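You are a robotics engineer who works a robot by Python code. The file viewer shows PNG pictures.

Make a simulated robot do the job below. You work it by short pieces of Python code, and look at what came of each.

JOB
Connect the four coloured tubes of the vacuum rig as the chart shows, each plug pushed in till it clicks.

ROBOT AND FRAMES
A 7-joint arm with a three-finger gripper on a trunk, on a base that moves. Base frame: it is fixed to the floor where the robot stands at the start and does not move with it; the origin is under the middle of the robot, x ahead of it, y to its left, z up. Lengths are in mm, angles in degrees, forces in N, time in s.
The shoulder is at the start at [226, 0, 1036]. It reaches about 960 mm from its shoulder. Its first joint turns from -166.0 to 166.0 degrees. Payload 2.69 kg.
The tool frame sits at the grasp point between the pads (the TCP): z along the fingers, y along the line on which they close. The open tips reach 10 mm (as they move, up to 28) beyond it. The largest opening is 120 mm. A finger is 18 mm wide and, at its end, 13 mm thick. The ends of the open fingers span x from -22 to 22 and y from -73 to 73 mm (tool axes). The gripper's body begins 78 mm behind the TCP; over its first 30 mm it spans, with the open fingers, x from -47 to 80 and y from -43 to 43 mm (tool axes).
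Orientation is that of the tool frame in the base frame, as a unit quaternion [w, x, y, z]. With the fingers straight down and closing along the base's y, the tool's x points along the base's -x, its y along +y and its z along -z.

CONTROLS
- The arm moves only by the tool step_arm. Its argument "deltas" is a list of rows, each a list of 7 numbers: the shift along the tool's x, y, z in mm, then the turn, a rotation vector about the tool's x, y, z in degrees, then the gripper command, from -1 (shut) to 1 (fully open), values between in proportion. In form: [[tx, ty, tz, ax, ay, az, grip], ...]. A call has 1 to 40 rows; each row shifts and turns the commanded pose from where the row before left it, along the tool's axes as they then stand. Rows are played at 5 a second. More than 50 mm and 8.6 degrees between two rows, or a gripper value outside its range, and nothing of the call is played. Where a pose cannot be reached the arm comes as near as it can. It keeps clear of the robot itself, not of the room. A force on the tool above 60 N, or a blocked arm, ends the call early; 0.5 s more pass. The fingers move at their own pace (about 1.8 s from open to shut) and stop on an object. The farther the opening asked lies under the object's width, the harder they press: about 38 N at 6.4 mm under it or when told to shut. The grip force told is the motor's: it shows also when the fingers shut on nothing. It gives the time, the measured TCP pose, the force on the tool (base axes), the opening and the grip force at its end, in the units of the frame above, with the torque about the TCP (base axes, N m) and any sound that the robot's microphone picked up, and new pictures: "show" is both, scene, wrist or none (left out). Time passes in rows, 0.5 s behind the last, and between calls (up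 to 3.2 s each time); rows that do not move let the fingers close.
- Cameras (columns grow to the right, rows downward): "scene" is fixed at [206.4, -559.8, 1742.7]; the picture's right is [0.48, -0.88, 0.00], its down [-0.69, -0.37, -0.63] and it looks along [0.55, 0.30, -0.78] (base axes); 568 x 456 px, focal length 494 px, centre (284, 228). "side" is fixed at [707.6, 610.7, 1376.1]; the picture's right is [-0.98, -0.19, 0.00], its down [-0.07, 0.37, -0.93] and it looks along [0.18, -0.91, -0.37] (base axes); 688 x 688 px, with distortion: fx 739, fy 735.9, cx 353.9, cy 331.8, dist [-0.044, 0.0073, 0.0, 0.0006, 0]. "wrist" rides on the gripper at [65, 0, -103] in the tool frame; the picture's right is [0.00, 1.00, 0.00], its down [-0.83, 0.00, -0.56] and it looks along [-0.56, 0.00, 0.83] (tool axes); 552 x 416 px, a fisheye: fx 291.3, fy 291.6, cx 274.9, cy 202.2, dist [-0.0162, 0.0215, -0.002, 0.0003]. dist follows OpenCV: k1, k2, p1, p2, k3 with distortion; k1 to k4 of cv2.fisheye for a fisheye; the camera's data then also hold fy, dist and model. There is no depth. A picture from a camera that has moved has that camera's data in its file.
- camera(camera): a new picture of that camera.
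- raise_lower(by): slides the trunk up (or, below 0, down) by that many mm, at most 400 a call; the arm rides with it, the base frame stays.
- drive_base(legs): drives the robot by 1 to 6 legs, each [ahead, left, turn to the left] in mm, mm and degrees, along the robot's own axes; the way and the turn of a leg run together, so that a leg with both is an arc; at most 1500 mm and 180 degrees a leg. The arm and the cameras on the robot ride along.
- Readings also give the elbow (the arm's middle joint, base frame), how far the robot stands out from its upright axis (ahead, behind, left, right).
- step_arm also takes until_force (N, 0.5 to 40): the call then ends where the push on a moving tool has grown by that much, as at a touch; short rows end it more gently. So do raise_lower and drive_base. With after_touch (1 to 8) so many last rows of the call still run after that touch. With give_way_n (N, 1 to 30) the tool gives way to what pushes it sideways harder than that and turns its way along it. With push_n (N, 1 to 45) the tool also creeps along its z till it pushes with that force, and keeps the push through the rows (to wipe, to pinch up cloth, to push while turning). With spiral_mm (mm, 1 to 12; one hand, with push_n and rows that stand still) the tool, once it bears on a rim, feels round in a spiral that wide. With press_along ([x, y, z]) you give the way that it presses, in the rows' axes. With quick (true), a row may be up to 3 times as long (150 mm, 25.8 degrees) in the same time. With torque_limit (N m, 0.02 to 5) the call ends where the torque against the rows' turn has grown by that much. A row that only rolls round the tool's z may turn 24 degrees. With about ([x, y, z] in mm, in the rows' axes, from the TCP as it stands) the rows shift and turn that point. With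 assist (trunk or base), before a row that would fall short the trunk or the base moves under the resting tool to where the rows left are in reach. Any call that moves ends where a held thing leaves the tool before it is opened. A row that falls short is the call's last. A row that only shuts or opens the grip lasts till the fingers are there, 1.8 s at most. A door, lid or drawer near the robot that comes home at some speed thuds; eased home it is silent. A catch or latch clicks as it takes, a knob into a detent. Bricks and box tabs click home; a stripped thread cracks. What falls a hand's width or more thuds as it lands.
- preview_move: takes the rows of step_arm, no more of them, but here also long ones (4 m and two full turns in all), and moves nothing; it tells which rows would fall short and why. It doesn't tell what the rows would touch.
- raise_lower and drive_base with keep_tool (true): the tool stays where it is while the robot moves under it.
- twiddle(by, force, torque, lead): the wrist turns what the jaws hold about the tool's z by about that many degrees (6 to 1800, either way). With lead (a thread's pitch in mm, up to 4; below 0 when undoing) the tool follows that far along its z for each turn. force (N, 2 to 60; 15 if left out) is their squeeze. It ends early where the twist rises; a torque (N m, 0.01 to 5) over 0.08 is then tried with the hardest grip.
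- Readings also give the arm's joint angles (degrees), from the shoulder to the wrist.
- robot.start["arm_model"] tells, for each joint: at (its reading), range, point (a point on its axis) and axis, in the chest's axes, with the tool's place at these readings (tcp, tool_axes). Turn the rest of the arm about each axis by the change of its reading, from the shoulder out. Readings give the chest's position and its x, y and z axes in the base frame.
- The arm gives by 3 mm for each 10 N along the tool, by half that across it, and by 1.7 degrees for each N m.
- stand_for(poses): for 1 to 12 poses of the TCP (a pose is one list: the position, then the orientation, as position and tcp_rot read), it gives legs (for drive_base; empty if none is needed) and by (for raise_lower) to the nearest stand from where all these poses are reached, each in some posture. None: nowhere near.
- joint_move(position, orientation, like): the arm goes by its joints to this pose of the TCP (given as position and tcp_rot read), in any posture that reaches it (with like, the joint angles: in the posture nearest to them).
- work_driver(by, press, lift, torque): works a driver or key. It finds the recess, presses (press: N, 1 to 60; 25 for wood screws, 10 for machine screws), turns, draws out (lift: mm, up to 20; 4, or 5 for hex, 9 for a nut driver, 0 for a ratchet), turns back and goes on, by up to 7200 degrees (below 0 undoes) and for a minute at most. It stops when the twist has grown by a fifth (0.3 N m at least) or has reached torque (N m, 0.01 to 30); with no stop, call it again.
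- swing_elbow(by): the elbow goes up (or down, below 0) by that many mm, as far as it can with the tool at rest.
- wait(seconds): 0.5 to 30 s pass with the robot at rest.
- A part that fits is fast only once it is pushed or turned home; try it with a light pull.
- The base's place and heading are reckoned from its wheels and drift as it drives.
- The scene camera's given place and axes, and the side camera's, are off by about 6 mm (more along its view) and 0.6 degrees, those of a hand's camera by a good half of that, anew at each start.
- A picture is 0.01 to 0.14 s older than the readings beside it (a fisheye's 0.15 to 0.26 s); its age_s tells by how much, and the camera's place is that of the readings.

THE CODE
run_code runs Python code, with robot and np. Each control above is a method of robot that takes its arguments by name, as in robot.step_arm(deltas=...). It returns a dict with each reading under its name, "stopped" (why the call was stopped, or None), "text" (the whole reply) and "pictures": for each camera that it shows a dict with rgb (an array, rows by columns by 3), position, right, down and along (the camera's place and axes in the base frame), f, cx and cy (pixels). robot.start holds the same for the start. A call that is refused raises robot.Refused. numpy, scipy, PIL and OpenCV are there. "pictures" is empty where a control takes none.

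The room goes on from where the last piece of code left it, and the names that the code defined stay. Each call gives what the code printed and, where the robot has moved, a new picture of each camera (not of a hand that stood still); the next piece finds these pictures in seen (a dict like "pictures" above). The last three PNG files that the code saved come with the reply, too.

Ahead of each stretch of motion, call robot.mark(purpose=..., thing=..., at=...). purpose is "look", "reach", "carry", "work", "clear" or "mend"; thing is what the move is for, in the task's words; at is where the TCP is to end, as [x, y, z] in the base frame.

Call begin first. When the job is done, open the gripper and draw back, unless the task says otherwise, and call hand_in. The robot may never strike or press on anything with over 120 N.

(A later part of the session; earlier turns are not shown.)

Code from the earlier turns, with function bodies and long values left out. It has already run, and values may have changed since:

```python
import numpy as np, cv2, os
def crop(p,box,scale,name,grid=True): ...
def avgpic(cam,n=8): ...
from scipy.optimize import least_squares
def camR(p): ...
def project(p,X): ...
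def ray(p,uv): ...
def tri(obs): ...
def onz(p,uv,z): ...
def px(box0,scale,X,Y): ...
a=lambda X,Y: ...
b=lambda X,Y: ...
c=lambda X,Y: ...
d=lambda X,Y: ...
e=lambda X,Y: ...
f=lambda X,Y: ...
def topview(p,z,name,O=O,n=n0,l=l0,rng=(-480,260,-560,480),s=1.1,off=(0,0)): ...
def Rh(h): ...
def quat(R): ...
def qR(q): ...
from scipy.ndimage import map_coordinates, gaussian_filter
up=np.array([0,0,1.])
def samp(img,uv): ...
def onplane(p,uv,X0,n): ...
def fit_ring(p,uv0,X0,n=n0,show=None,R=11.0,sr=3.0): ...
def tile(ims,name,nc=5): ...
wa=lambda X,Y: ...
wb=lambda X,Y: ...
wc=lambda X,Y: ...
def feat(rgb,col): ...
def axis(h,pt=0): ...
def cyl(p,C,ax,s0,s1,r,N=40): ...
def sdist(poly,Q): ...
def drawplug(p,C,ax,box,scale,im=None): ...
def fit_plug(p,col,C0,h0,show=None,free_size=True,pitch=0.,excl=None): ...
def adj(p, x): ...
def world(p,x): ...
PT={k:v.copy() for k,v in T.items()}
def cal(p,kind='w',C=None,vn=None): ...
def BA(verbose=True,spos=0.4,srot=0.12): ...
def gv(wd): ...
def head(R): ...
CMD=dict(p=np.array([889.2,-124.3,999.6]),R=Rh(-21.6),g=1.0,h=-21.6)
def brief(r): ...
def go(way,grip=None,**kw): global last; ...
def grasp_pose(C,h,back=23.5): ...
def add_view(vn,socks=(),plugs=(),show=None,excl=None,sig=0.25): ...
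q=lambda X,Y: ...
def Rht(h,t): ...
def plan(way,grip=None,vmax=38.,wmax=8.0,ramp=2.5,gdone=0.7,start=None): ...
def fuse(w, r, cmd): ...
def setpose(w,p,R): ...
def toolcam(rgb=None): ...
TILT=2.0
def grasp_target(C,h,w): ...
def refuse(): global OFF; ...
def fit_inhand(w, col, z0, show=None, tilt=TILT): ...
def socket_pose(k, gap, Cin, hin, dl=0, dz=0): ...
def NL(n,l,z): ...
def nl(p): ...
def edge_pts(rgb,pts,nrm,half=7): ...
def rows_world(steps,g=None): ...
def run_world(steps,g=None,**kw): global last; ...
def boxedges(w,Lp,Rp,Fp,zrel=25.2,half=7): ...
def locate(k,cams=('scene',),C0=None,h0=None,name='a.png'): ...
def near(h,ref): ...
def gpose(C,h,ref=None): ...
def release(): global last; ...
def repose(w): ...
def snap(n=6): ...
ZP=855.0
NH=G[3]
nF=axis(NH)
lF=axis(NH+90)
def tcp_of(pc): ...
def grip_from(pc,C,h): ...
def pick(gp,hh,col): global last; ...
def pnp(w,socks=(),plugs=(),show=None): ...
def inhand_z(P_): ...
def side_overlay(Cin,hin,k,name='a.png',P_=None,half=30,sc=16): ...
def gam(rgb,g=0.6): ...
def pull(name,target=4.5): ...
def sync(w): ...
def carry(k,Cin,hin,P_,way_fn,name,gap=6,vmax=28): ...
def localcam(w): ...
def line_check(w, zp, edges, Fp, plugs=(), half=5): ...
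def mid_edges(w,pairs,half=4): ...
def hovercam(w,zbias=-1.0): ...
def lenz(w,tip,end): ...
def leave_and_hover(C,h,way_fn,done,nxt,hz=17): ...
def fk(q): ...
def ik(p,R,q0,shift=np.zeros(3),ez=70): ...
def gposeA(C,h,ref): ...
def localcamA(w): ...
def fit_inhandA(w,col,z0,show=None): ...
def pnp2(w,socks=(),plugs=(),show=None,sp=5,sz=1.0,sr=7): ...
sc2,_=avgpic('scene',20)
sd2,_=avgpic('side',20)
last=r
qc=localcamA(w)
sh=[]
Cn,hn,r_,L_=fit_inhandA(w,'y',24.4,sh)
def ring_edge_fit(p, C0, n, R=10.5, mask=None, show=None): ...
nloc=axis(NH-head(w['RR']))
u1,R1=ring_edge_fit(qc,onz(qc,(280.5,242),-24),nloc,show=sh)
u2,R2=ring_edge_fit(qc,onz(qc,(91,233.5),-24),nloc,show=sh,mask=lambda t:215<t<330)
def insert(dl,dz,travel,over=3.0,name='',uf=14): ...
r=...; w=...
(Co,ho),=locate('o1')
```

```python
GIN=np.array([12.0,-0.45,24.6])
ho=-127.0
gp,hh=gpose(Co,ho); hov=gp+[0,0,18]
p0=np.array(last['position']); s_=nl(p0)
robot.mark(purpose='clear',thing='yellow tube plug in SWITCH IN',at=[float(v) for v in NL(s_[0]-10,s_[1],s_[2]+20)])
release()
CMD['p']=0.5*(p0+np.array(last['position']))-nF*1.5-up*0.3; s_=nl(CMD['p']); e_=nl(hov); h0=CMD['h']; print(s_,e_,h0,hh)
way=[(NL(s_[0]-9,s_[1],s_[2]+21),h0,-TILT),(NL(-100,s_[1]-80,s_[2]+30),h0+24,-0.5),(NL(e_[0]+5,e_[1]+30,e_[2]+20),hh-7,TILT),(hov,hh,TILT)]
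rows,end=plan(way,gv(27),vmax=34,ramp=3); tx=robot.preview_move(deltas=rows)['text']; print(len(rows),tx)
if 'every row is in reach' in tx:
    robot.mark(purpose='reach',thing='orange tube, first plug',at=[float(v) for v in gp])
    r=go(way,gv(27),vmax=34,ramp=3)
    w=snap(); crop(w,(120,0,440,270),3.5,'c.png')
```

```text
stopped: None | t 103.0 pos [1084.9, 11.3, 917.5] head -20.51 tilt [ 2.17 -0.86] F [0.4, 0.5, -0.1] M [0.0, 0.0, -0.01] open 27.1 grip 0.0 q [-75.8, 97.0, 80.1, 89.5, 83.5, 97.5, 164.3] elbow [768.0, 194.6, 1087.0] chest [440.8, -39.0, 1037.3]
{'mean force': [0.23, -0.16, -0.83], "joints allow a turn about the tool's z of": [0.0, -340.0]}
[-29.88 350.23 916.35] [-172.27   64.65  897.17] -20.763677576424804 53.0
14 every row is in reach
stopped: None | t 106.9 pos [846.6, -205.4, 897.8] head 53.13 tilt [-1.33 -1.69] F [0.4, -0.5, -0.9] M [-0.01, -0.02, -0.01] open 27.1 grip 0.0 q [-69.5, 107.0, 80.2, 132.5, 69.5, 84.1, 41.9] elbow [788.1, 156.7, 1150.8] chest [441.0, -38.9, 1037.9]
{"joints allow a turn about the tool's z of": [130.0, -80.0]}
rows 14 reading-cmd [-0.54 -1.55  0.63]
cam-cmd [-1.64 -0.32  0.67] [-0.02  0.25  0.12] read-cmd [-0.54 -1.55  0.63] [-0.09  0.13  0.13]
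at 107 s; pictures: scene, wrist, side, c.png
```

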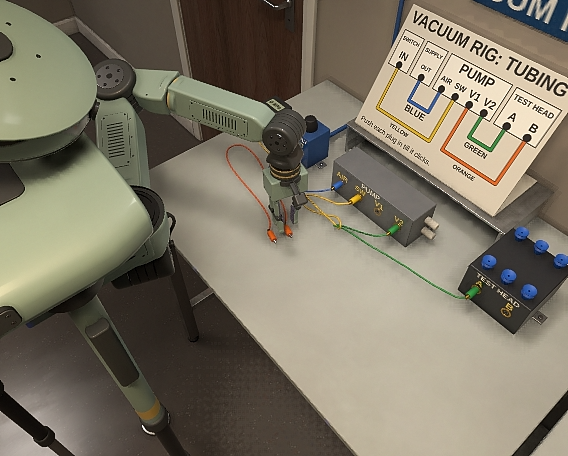

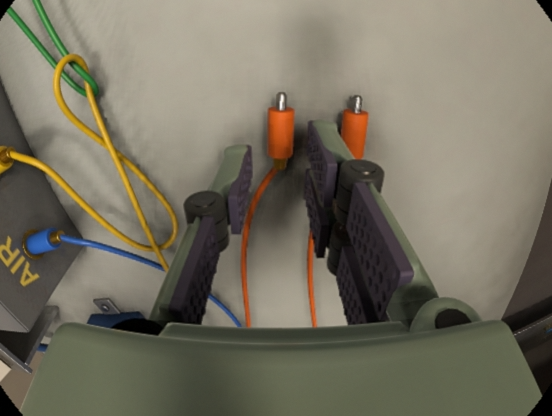

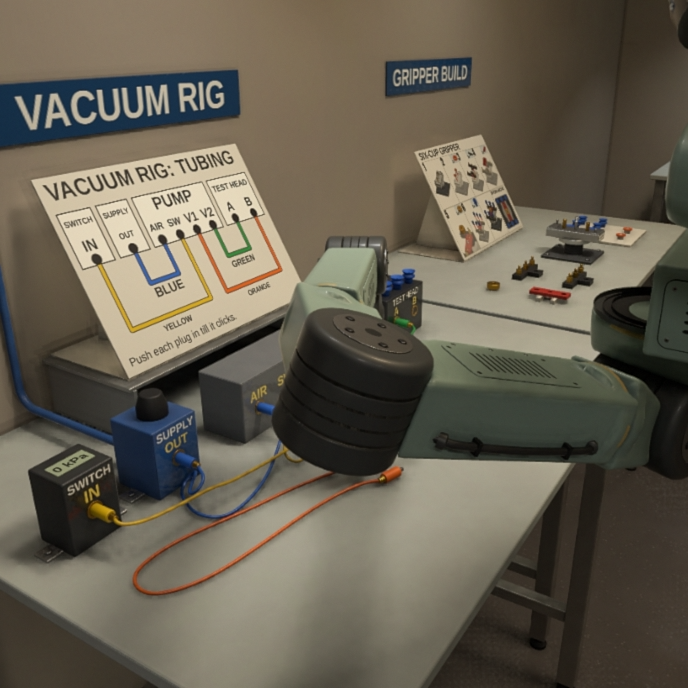

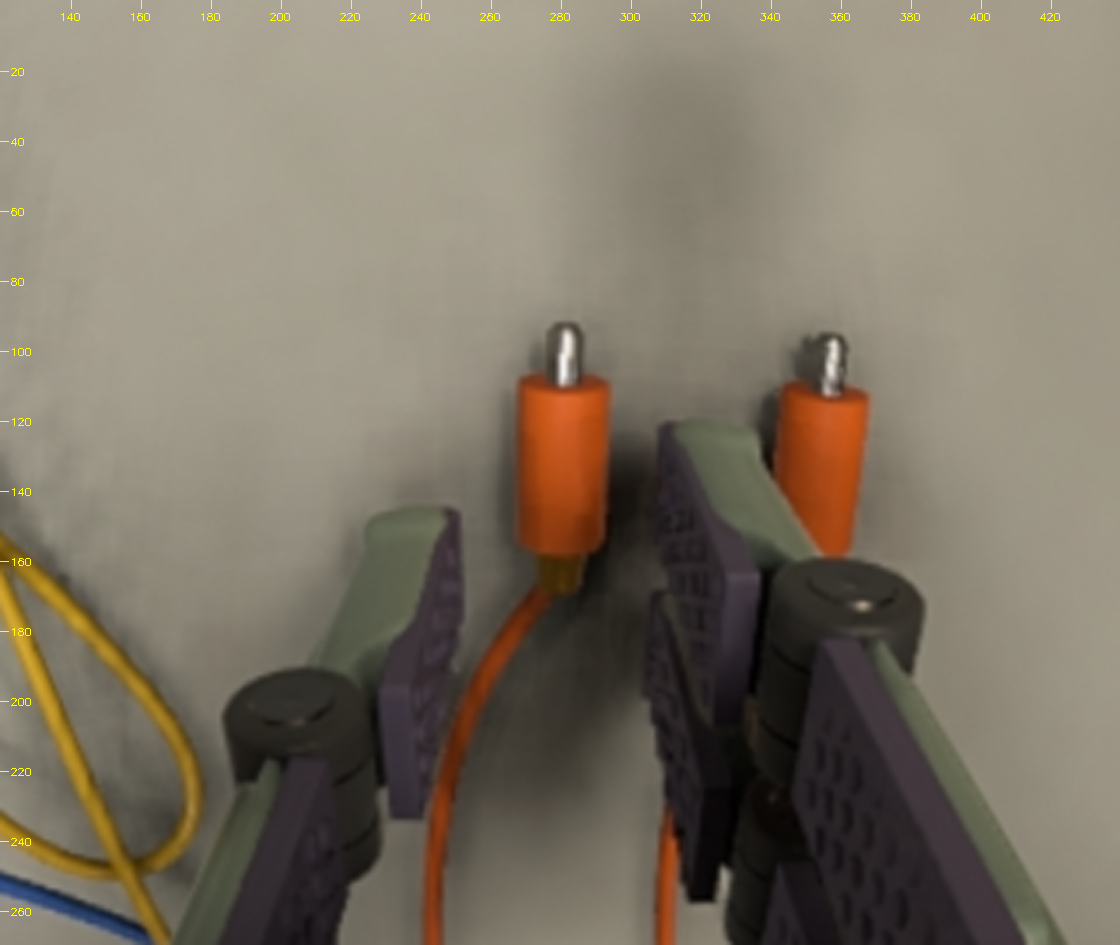

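```python
pc=hovercam(w,-0.6); print('len',np.linalg.norm(onz(pc,edge_pts(w['rgb'],[(281,91)],(0,1),3)[0],ZP)-onz(pc,(280,169),ZP)))
C,h,r_,L_=fit_plug(pc,'o',Co,ho); print(nl(C),h,r_,L_)
sc2,_=avgpic('scene',12); scc=cal(sc2,'sc')
crop(sc2,(290,185,410,260),9,'d.png')
gp,hh=grip_from(pc,C,h); wh=w
w,o=pick(gp,hh,'o'); crop(wh,(0,0,200,270),4,'a.png')
```

```text
len 42.80085731798297
[-176.47   51.43  855.  ] -126.90166193654527 6.698182160574205 24.15558340057974
plug in tool [10.77  0.56 42.61] move [-1.23  1.02 18.01] turn 0.010068989105775472
stopped: None | t 108.9 pos [846.2, -205.0, 880.0] head 53.13 tilt [-1.33 -1.69] F [0.4, -0.2, -0.7] M [-0.02, 0.01, -0.01] open 14.1 grip 37.1 q [-69.3, 106.0, 82.8, 133.4, 72.0, 82.6, 41.4] elbow [791.7, 160.1, 1144.7] chest [441.0, -38.9, 1037.9]
{"joints allow a turn about the tool's z of": [130.0, -100.0]}
cam-cmd [-1.8   0.69  1.31] [-0.03  0.18  0.02] read-cmd [-0.49 -2.25  0.88] [-0.09  0.13  0.12]
in hand (array([ 12.11,   0.2 , -24.77]), np.float64(1.9110712311608917), np.float64(6.911884976283137), np.float64(23.651790232872674))
at 109 s; pictures: scene, wrist, side, d.png, b.png, a.png
```

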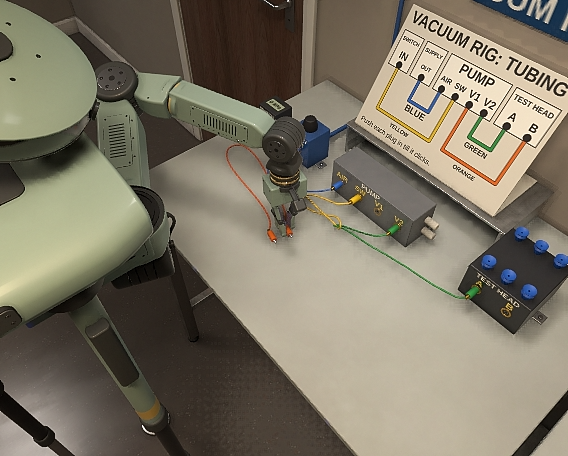

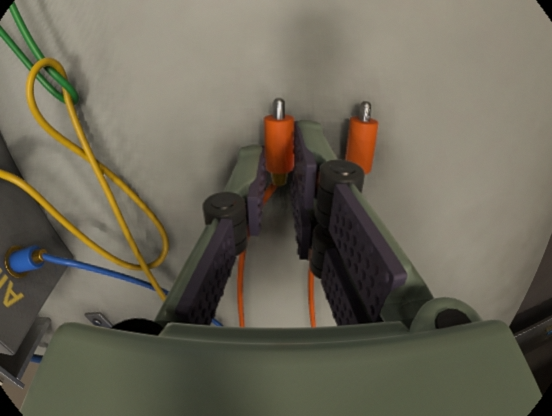

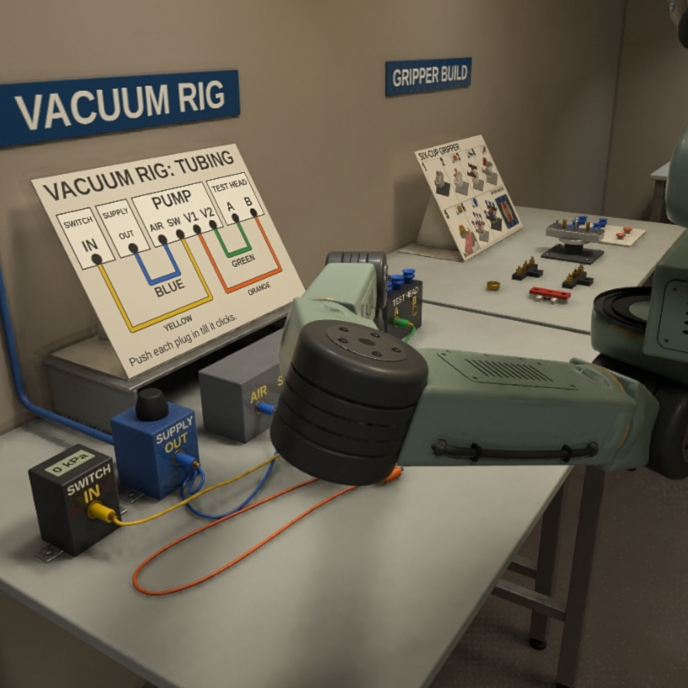

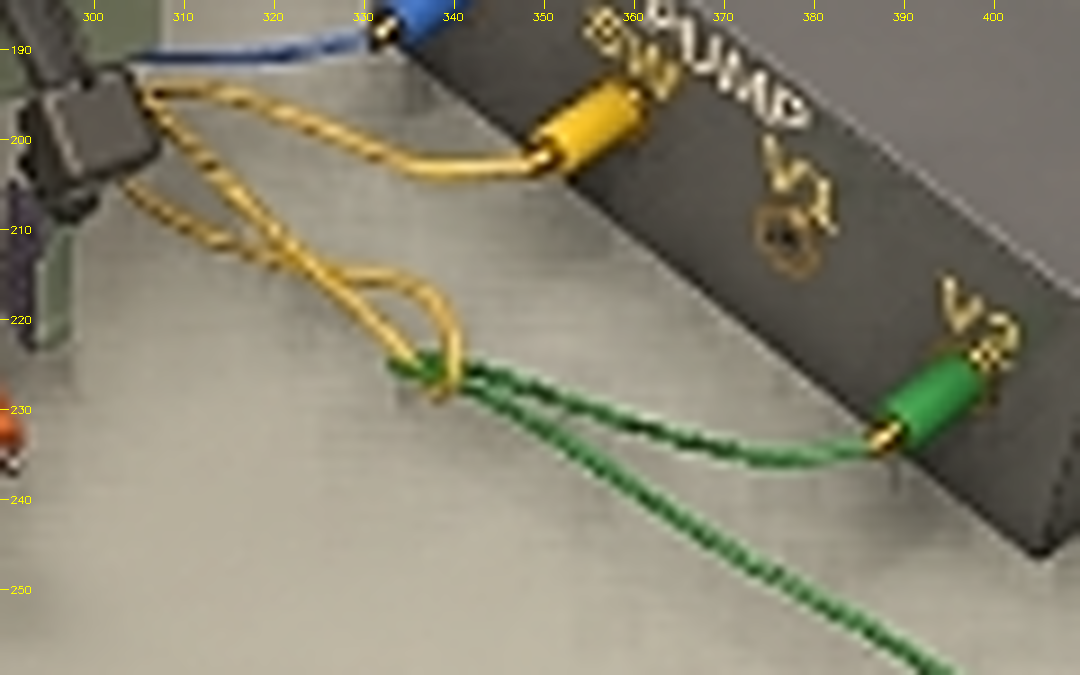

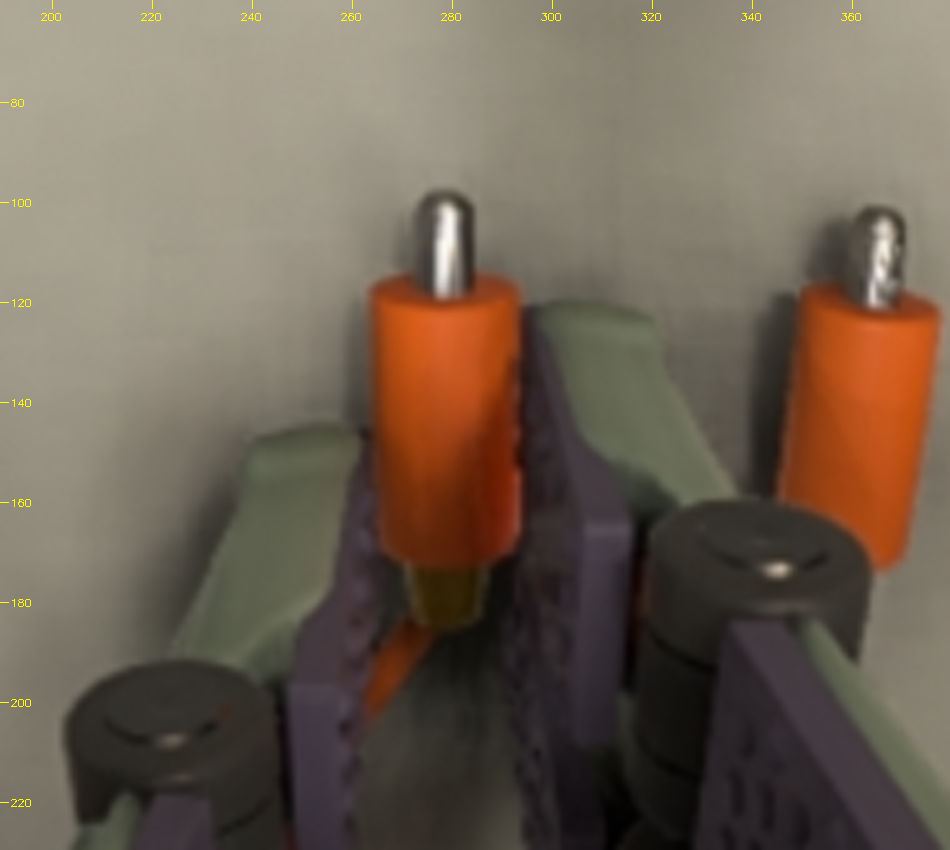

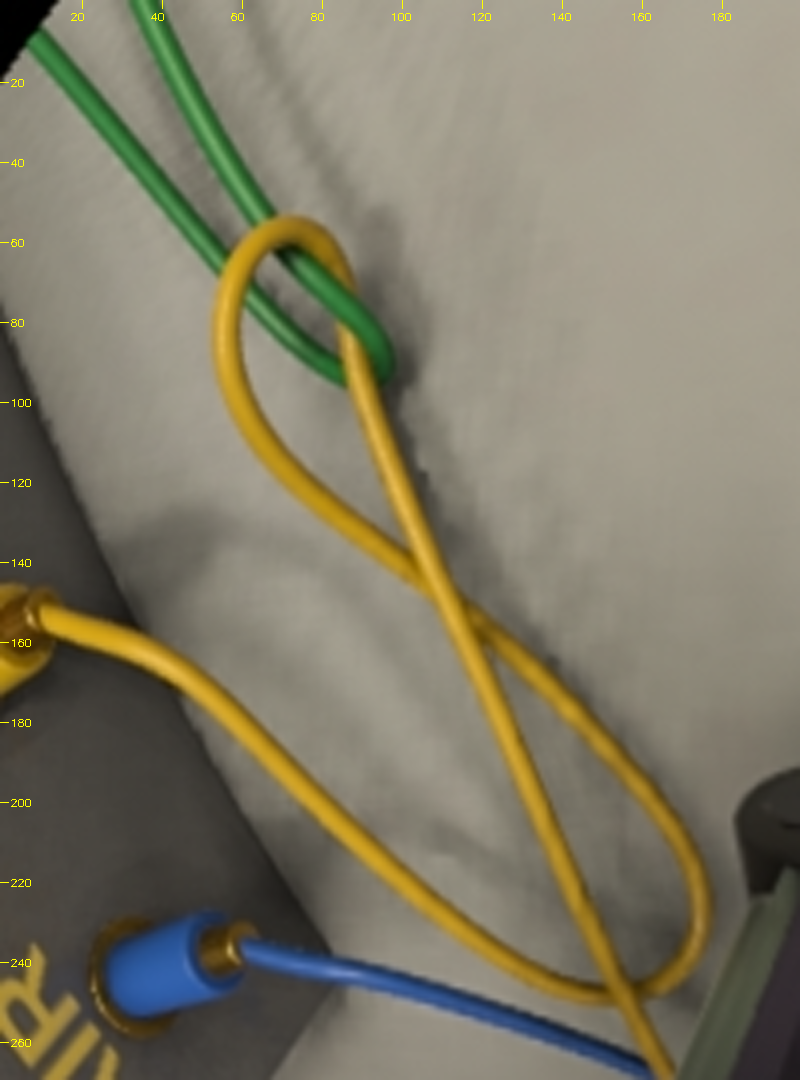

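```python
Cin=np.array([12.35,0.42,-23.9]); hin=0.6
pc=pnp2(w,[],['o2'],None,sp=2); P_,R_=tcp_of(pc)
w=carry('V1',Cin,hin,P_,lambda s_,e_,h0,hh:[(NL(s_[0]+1,s_[1]-3,s_[2]+26),h0+6),(NL(-140,-10,e_[2]+16),h0+55),(NL(-88,e_[1]+6,e_[2]+12),hh-10)],'orange tube plug to PUMP V1')
sh=[]; print(fit_inhand(w,'o',24.3,sh)[:4])
```

```text
pnp tcp [-171.42   65.93  879.47] minus reading [ 1.31  2.69 -0.53] rot [-0.06 -0.03  0.01] res [-0.09  0.19]
[-173.08   65.51  879.12] [-41.45 -61.07 916.42] map [-39.78 -60.65 915.31]
17 every row is in reach
stopped: None | t 112.7 pos [921.4, -369.0, 915.5] head 158.44 tilt [ 1.81 -0.93] F [-0.1, 0.0, -0.7] M [0.0, 0.03, 0.0] open 14.1 grip 38.3 q [-38.8, 108.1, 86.9, 105.4, 73.5, 87.1, -66.5] elbow [870.5, -7.6, 1148.5] chest [441.1, -38.9, 1037.4]
{"joints allow a turn about the tool's z of": [240.0, -110.0]}
rows 17 reading-cmd [-2.05 -0.55 -0.92]
cam-cmd [-2.27  1.19 -2.69] [-0.32 -0.1   0.13] read-cmd [-2.05 -0.55 -0.92] [-0.19  0.05  0.3 ]
reading - map [-3.38 -1.67  0.19]
(array([ 11.96,   0.61, -23.87]), np.float64(-0.7751091136644072), np.float64(6.639651368188978), np.float64(22.254501892856016))
at 113 s; pictures: scene, wrist, side, c.png
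```

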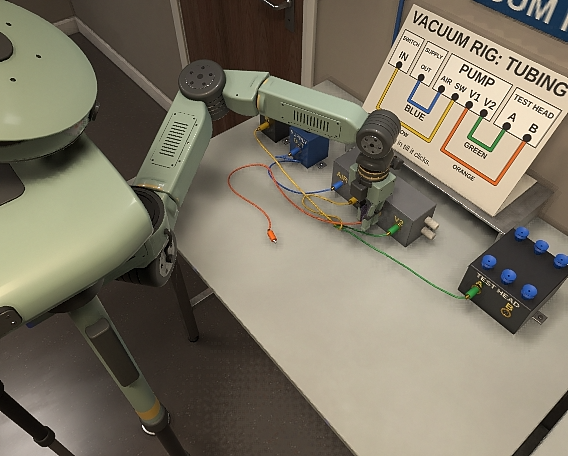

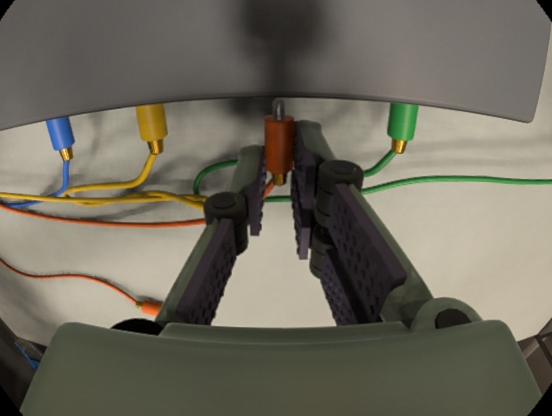

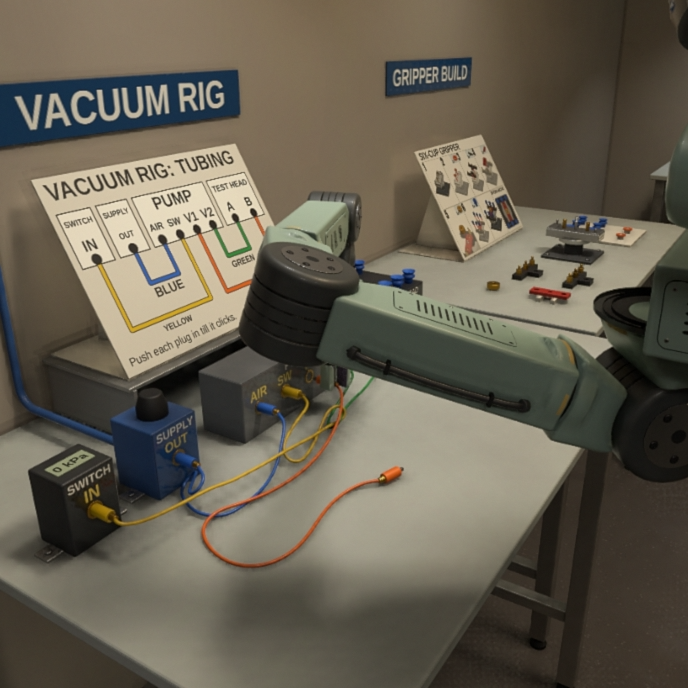

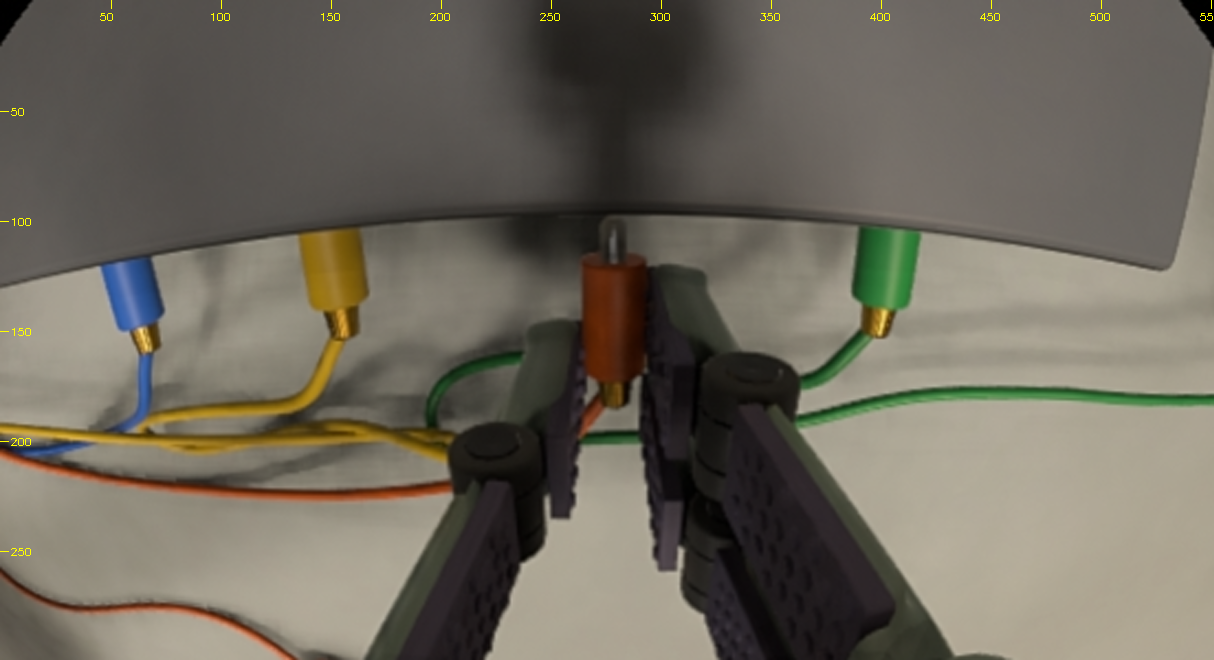

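```python
my=mid_edges(w,[((137,112),(165,110)),((139,128),(166,126))],3); mg=mid_edges(w,[((389,110),(416,112)),((388,126),(414,128))],3); mb=mid_edges(w,[((48,126),(70,122)),((52,140),(73,136))],3)
line_check(w,-23.9,[(-95,[(548,40),(544,65),(539,90),(535,110)])],[(20,124),(100,108),(190,99),(240,96),(320,96),(370,99),(450,107),(510,117)],[(60,u) for u in my]+[(-60,u) for u in mg]+[(120,u) for u in mb],half=3)
qc=localcam(w); print('nose',onz(qc,(278.2,105),-23.9))
```

```text
socket -1 mm over plug: face x 44.42 yaw 0.51 socket y by edges [-2.03] by plugs [2.85 2.8  0.52 0.43 3.72 3.53]
socket +0 mm over plug: face x 44.62 yaw 0.51 socket y by edges [-0.83] by plugs [2.39 2.34 1.   0.9  2.8  2.61]
socket +1 mm over plug: face x 44.81 yaw 0.51 socket y by edges [0.36] by plugs [1.93 1.88 1.47 1.38 1.87 1.68]
nose [ 31.43   0.99 -23.9 ]
at 113 s; pictures: none, as the robot has not moved
```

```python
r=insert(0.6,1.3,19.2,3.8,'orange tube plug into PUMP V1',uf=16)
w,_=avgpic('wrist',4)
o=boxedges(w,[],[],[(150,161),(190,159),(220,158),(380,160),(430,164)],23.8,7)
if 'snap' in str(r.get('heard')):
    r=pull('orange tube plug in PUMP V1',4.5)
    w,_=avgpic('wrist',4); o=boxedges(w,[],[],[(150,161),(190,159),(220,158),(380,160),(430,164)],23.8,7)
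(Co,ho),(Co2,ho2)=locate('o2',('scene','side'))
sc2,_=avgpic('scene',10); topview(cal(sc2,'sc'),851,'b.png',O=PT['SW']*[1,1,0],n=nF,l=lF,rng=(-330,60,-480,420),s=1.3)
sd2,_=avgpic('side',10); crop(sd2,(90,380,420,600),3.5,'c.png')
```

```text
stopped: stopped in row 16: the force on the tool changed by as much as was asked; the commanded pose now lies on the row's line, as far along as the tool got | t 116.6 pos [938.6, -375.2, 918.6] head 157.96 tilt [ 1.44 -0.4 ] F [-3.5, 0.1, -0.4] M [0.04, 0.1, -0.04] open 14.1 grip 37.6 q [-37.1, 108.0, 87.7, 101.2, 73.3, 88.2, -63.7] elbow [870.9, -13.8, 1148.8] chest [441.0, -39.0, 1037.5]
{"joints allow a turn about the tool's z of": [230.0, -110.0], 'heard': 'snap', 'stopped in row 16': "the force on the tool changed by as much as was asked; the commanded pose now lies on the row's line, as far along as the tool got"}
nl [-24.89 -61.86 918.6 ] F(n,l,z) [-3.3  -1.18 -0.4 ]
['heard: snap', "stopped in row 16: the force on the tool changed by as much as was asked; the commanded pose now lies on the row's line, as far along as the tool got"]
moved [18.28  0.46  3.1 ]
F [24.69 24.82 24.95 25.55 25.77]
stopped: None | t 117.6 pos [938.4, -375.2, 918.4] head 158.55 tilt [ 1.94 -0.83] F [2.8, -0.8, -2.9] M [0.01, -0.03, 0.01] open 14.1 grip 37.7 q [-37.4, 108.1, 87.6, 101.8, 73.6, 87.7, -64.5] elbow [870.2, -13.1, 1149.8] chest [441.4, -39.0, 1037.4]
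{'mean force': [3.26, -0.22, -2.85], "joints allow a turn about the tool's z of": [240.0, -110.0]}
nl [-25.08 -61.93 918.4 ] F(n,l,z) [ 2.9   0.27 -2.9 ]
dist 3.041216364608155 mean pull 3.117848823092567
F [25.42 25.5  25.52 25.82 25.91]
o2 scene [-213.65   62.87  855.  ] h -106.4 r 6.7 L 22.1
o2 side [-213.73   62.88  855.  ] h -104.1 r 6.8 L 23.3
at 118 s; pictures: scene, wrist, side, a.png, b.png, c.png
```

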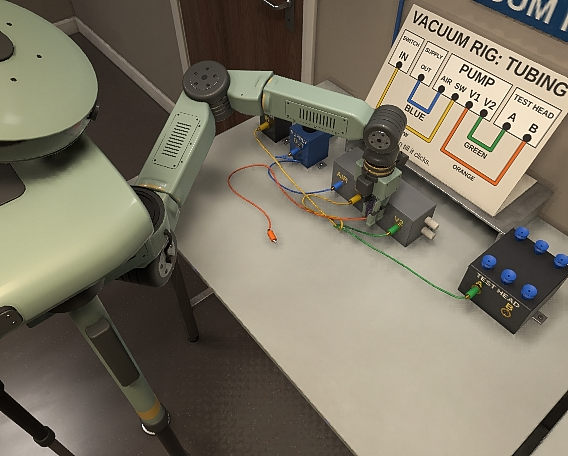

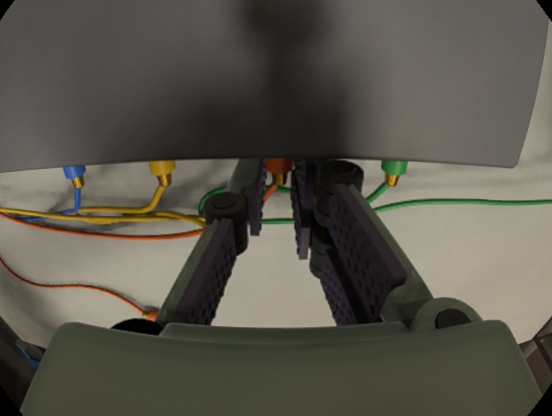

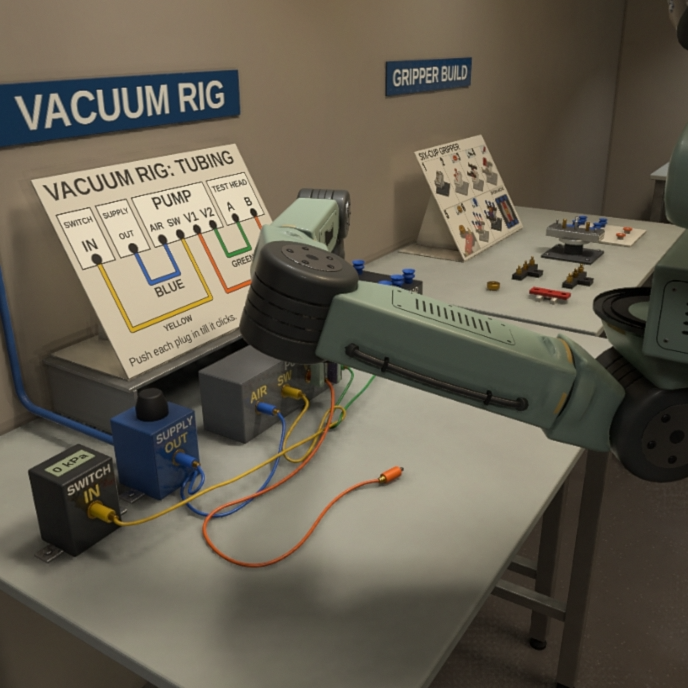

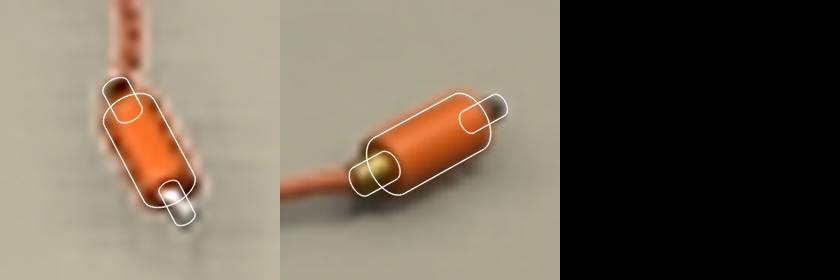

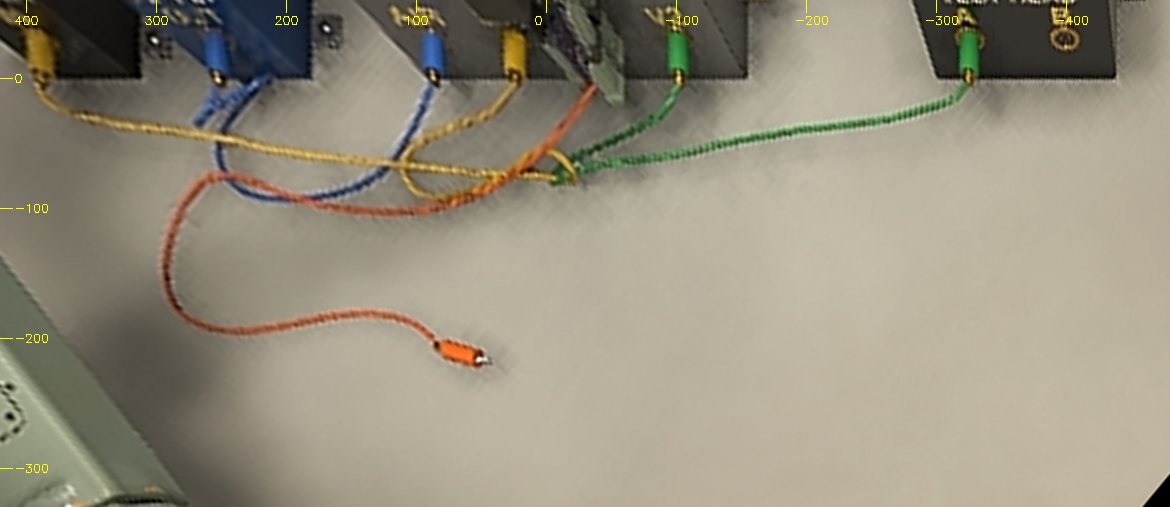

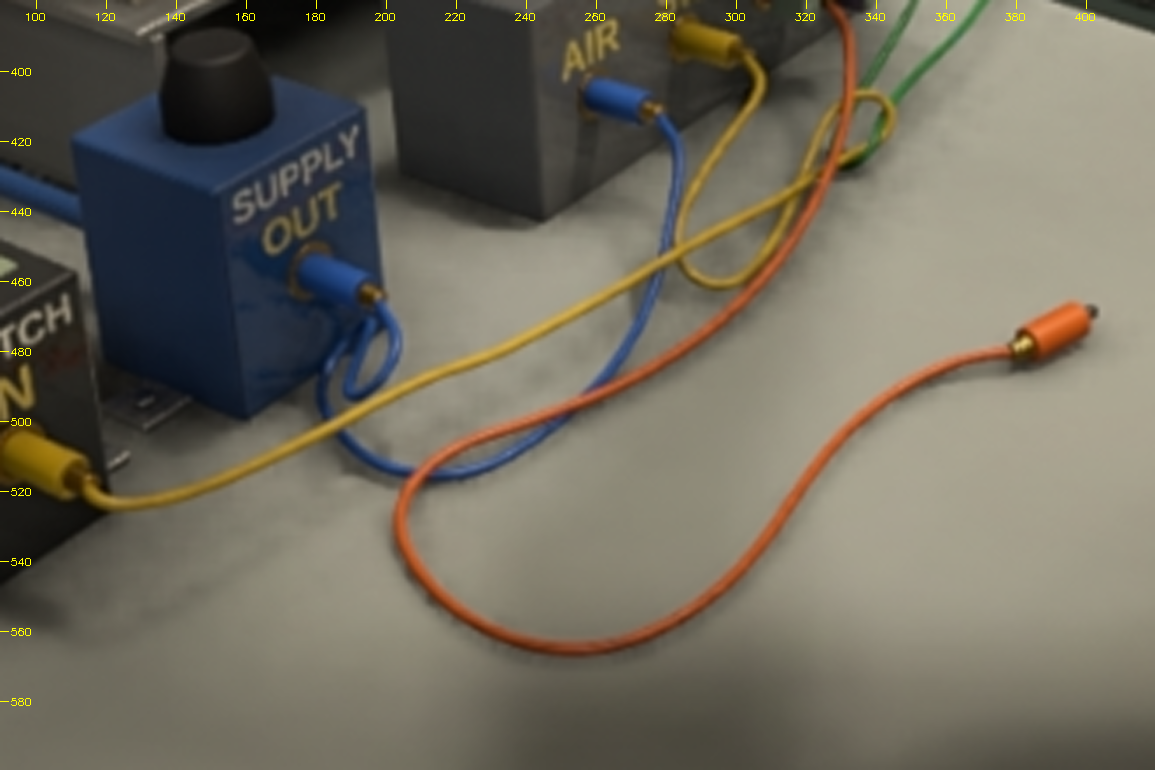

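```python
ho=-127.5
w=leave_and_hover(Co,ho,lambda s_,e_,h0,hh:[(NL(s_[0]-10,s_[1],s_[2]+21),h0),(NL(-105,s_[1]+25,s_[2]+30),h0-35),(NL(e_[0]+14,e_[1]-12,e_[2]+20),hh+10)],'orange tube plug in PUMP V1','orange tube, second plug',hz=18)
```

```text
stopped: None | t 119.5 pos [937.7, -373.3, 921.4] head 158.44 tilt [ 1.94 -0.84] F [-0.2, 0.4, -0.4] M [0.0, 0.0, 0.01] open 27.5 grip 0.1 q [-37.6, 108.2, 87.3, 101.7, 73.3, 88.0, -64.3] elbow [869.2, -14.1, 1151.9] chest [441.0, -38.8, 1037.5]
{'mean force': [0.11, 0.17, -0.01], "joints allow a turn about the tool's z of": [230.0, -110.0]}
[-26.95 -61.18 919.3 ] [-210.49   75.33  897.17] 52.5
18 every row is in reach
stopped: None | t 124.2 pos [813.7, -179.9, 895.9] head 52.82 tilt [-1.13 -1.84] F [-0.6, 0.3, -0.6] M [0.0, 0.0, 0.03] open 27.5 grip 0.1 q [-71.6, 91.4, 72.1, 139.4, 74.2, 98.6, 36.3] elbow [787.5, 179.1, 1058.7] chest [441.0, -38.9, 1037.4]
{"joints allow a turn about the tool's z of": [140.0, -160.0]}
rows 18 reading-cmd [-1.69  0.13 -1.27]
cam-cmd [-2.25  0.95 -0.93] [-0.25  0.    0.15] read-cmd [-1.69  0.13 -1.27] [-0.25 -0.08  0.33]
at 124 s; pictures: scene, wrist, side, c.png
```

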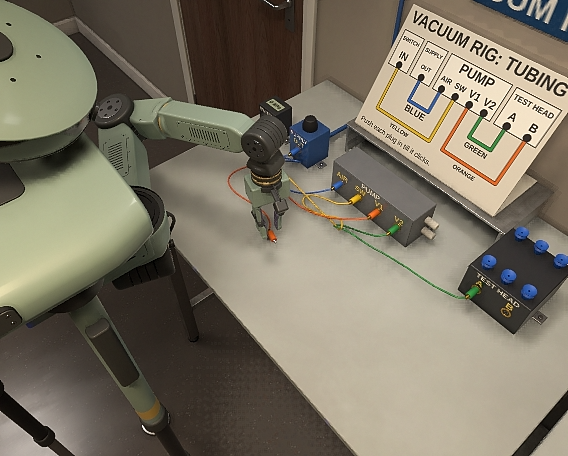

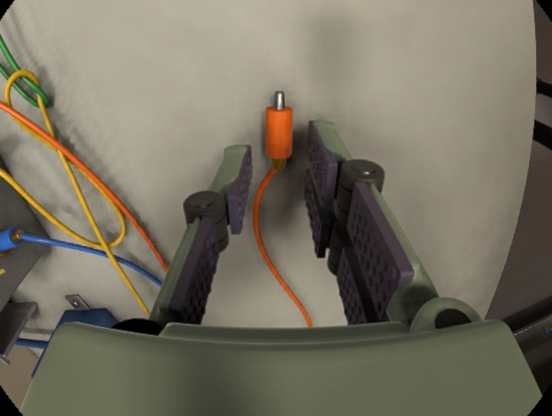

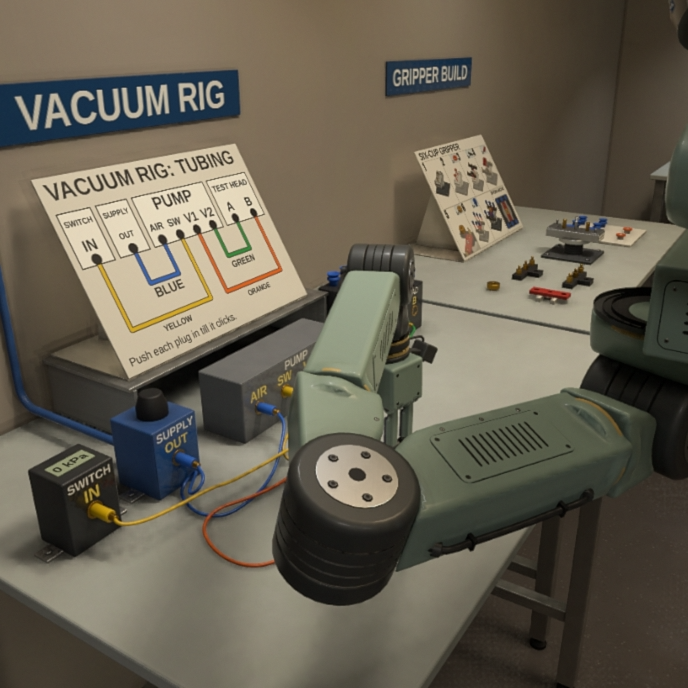

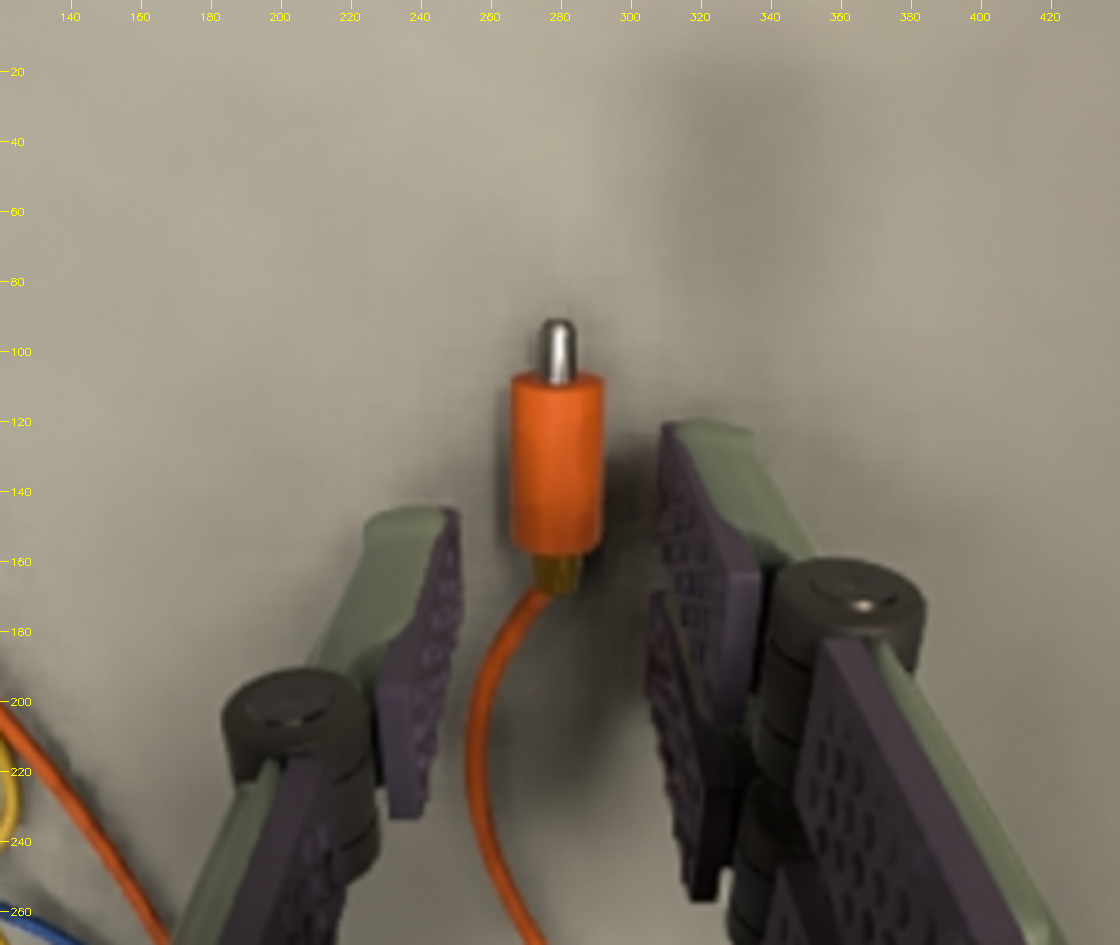

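```python
pc=hovercam(w,-0.5); C,h,r_,L_=fit_plug(pc,'o',Co,ho); print(nl(C),h,r_,L_)
DRo=Co-C; DRo[2]=0
gp,hh=grip_from(pc,C,h)
w,o=pick(gp,hh,'o')
```

```text
[-215.48   62.12  855.  ] -126.77096626685469 6.692977362241198 24.136165984178053
plug in tool [11.67 -0.37 40.9 ] move [-0.32  0.2  16.3 ] turn 0.5454938828894456
stopped: None | t 126.3 pos [813.7, -180.8, 879.9] head 53.23 tilt [-1.13 -1.85] F [-0.3, -0.3, -0.5] M [-0.02, -0.01, 0.0] open 13.9 grip 37.5 q [-71.9, 90.3, 74.9, 140.2, 77.0, 97.6, 35.9] elbow [789.9, 180.8, 1046.9] chest [441.0, -38.9, 1037.4]
{"joints allow a turn about the tool's z of": [140.0, -190.0]}
cam-cmd [-0.52  0.77 -0.53] [-0.16  0.08  0.18] read-cmd [-1.38 -0.69 -0.96] [-0.24 -0.07  0.19]
in hand (array([ 12.1 ,   0.27, -24.77]), np.float64(0.5499105872762582), np.float64(7.042392377827898), np.float64(23.753839886406933))
at 126 s; pictures: scene, wrist, side, a.png, b.png
```

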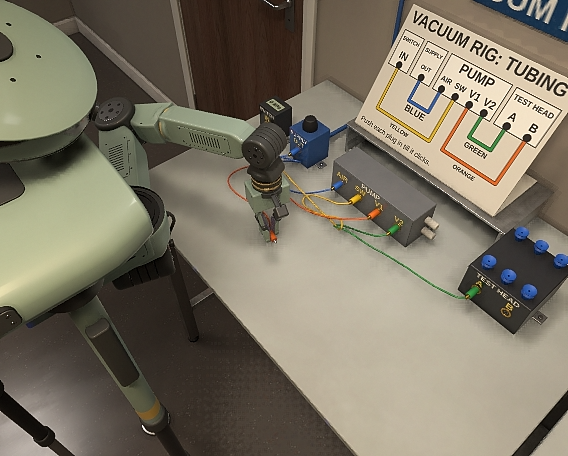

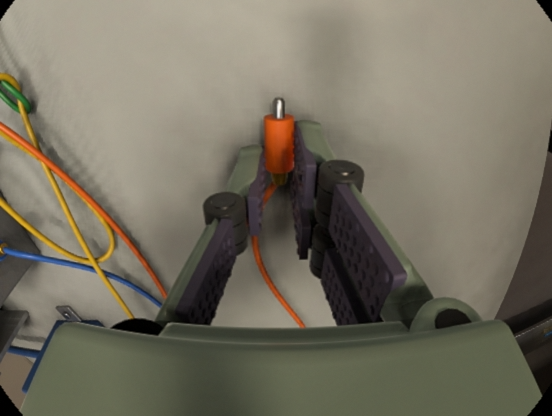

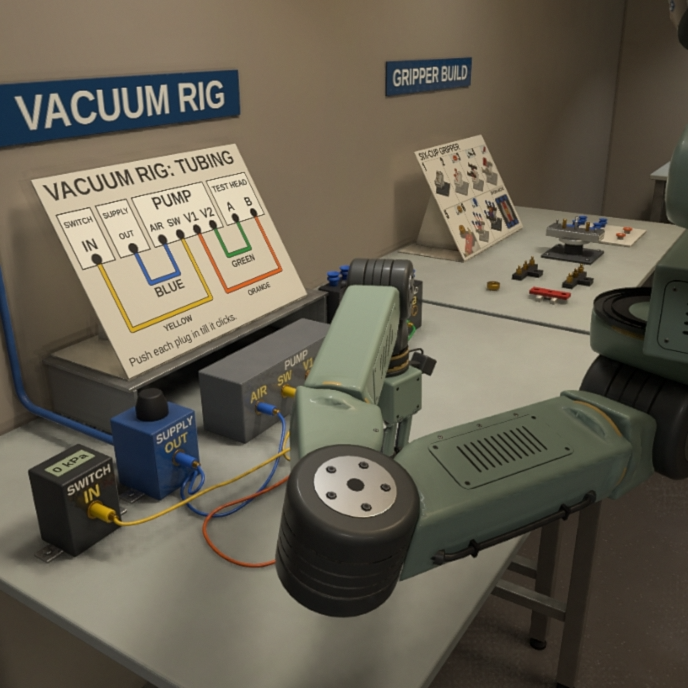

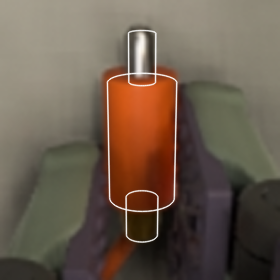

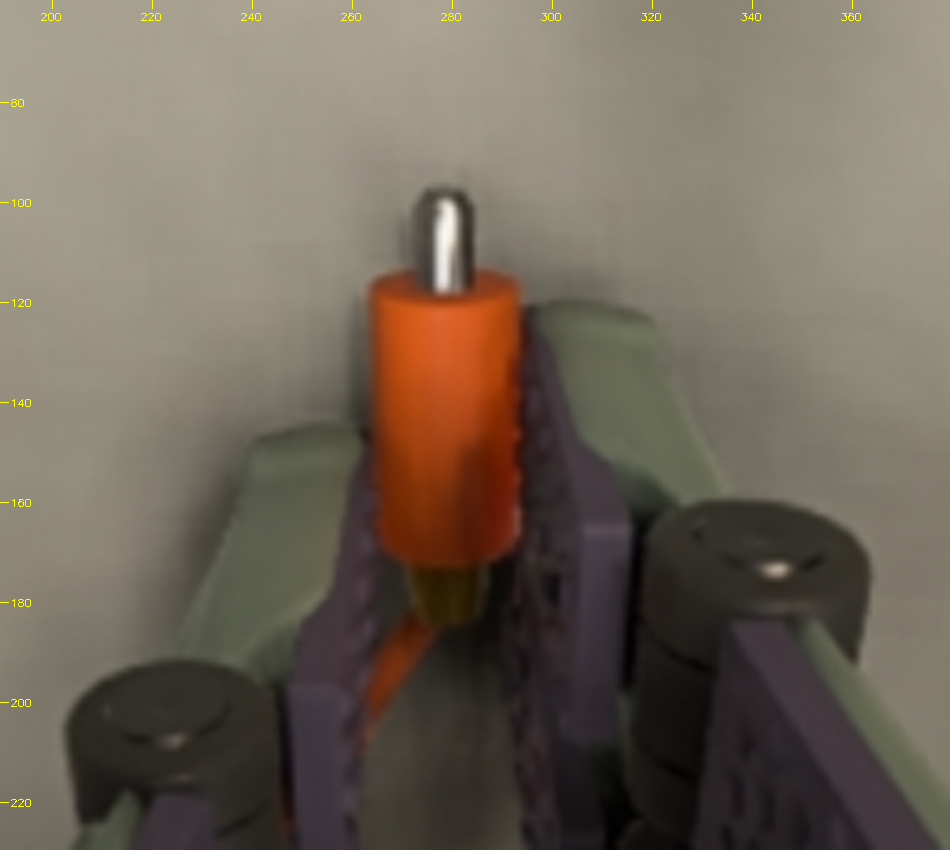

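```python
Cin=np.array([12.5,0.42,-24.0]); hin=0.6; RISE=37.6
P_=w['P']+DRo
w=carry('B',Cin,hin,P_,lambda s_,e_,h0,hh:[(NL(s_[0],s_[1]-12,s_[2]+26),h0+2),(NL(-195,-170,e_[2]+14),h0+35),(NL(-130,e_[1]+35,e_[2]+10),hh-22)],'orange tube plug to TEST HEAD B',gap=8,vmax=30)
```

```text
[-210.75   75.15  880.86] [ -42.99 -403.92  918.46] map [ -42.15 -404.03  915.73]
23 every row is in reach
stopped: None | t 131.2 pos [795.1, -686.5, 916.8] head 158.33 tilt [ 1.69 -0.91] F [-0.3, -0.2, -0.2] M [0.03, 0.0, -0.01] open 13.9 grip 37.5 q [18.2, 106.9, 100.8, 55.4, 71.9, 90.3, -72.0] elbow [779.2, -322.2, 1137.7] chest [440.3, -37.5, 1035.4]
{"joints allow a turn about the tool's z of": [240.0, -100.0]}
rows 23 reading-cmd [-2.58  0.91 -1.66]
cam-cmd [-4.29  1.05 -0.63] [-0.04  0.06  0.16] read-cmd [-2.58  0.91 -1.66] [-0.17  0.17  0.18]
reading - map [-3.57  0.02  1.07]
at 131 s; pictures: scene, wrist, side, c.png
```

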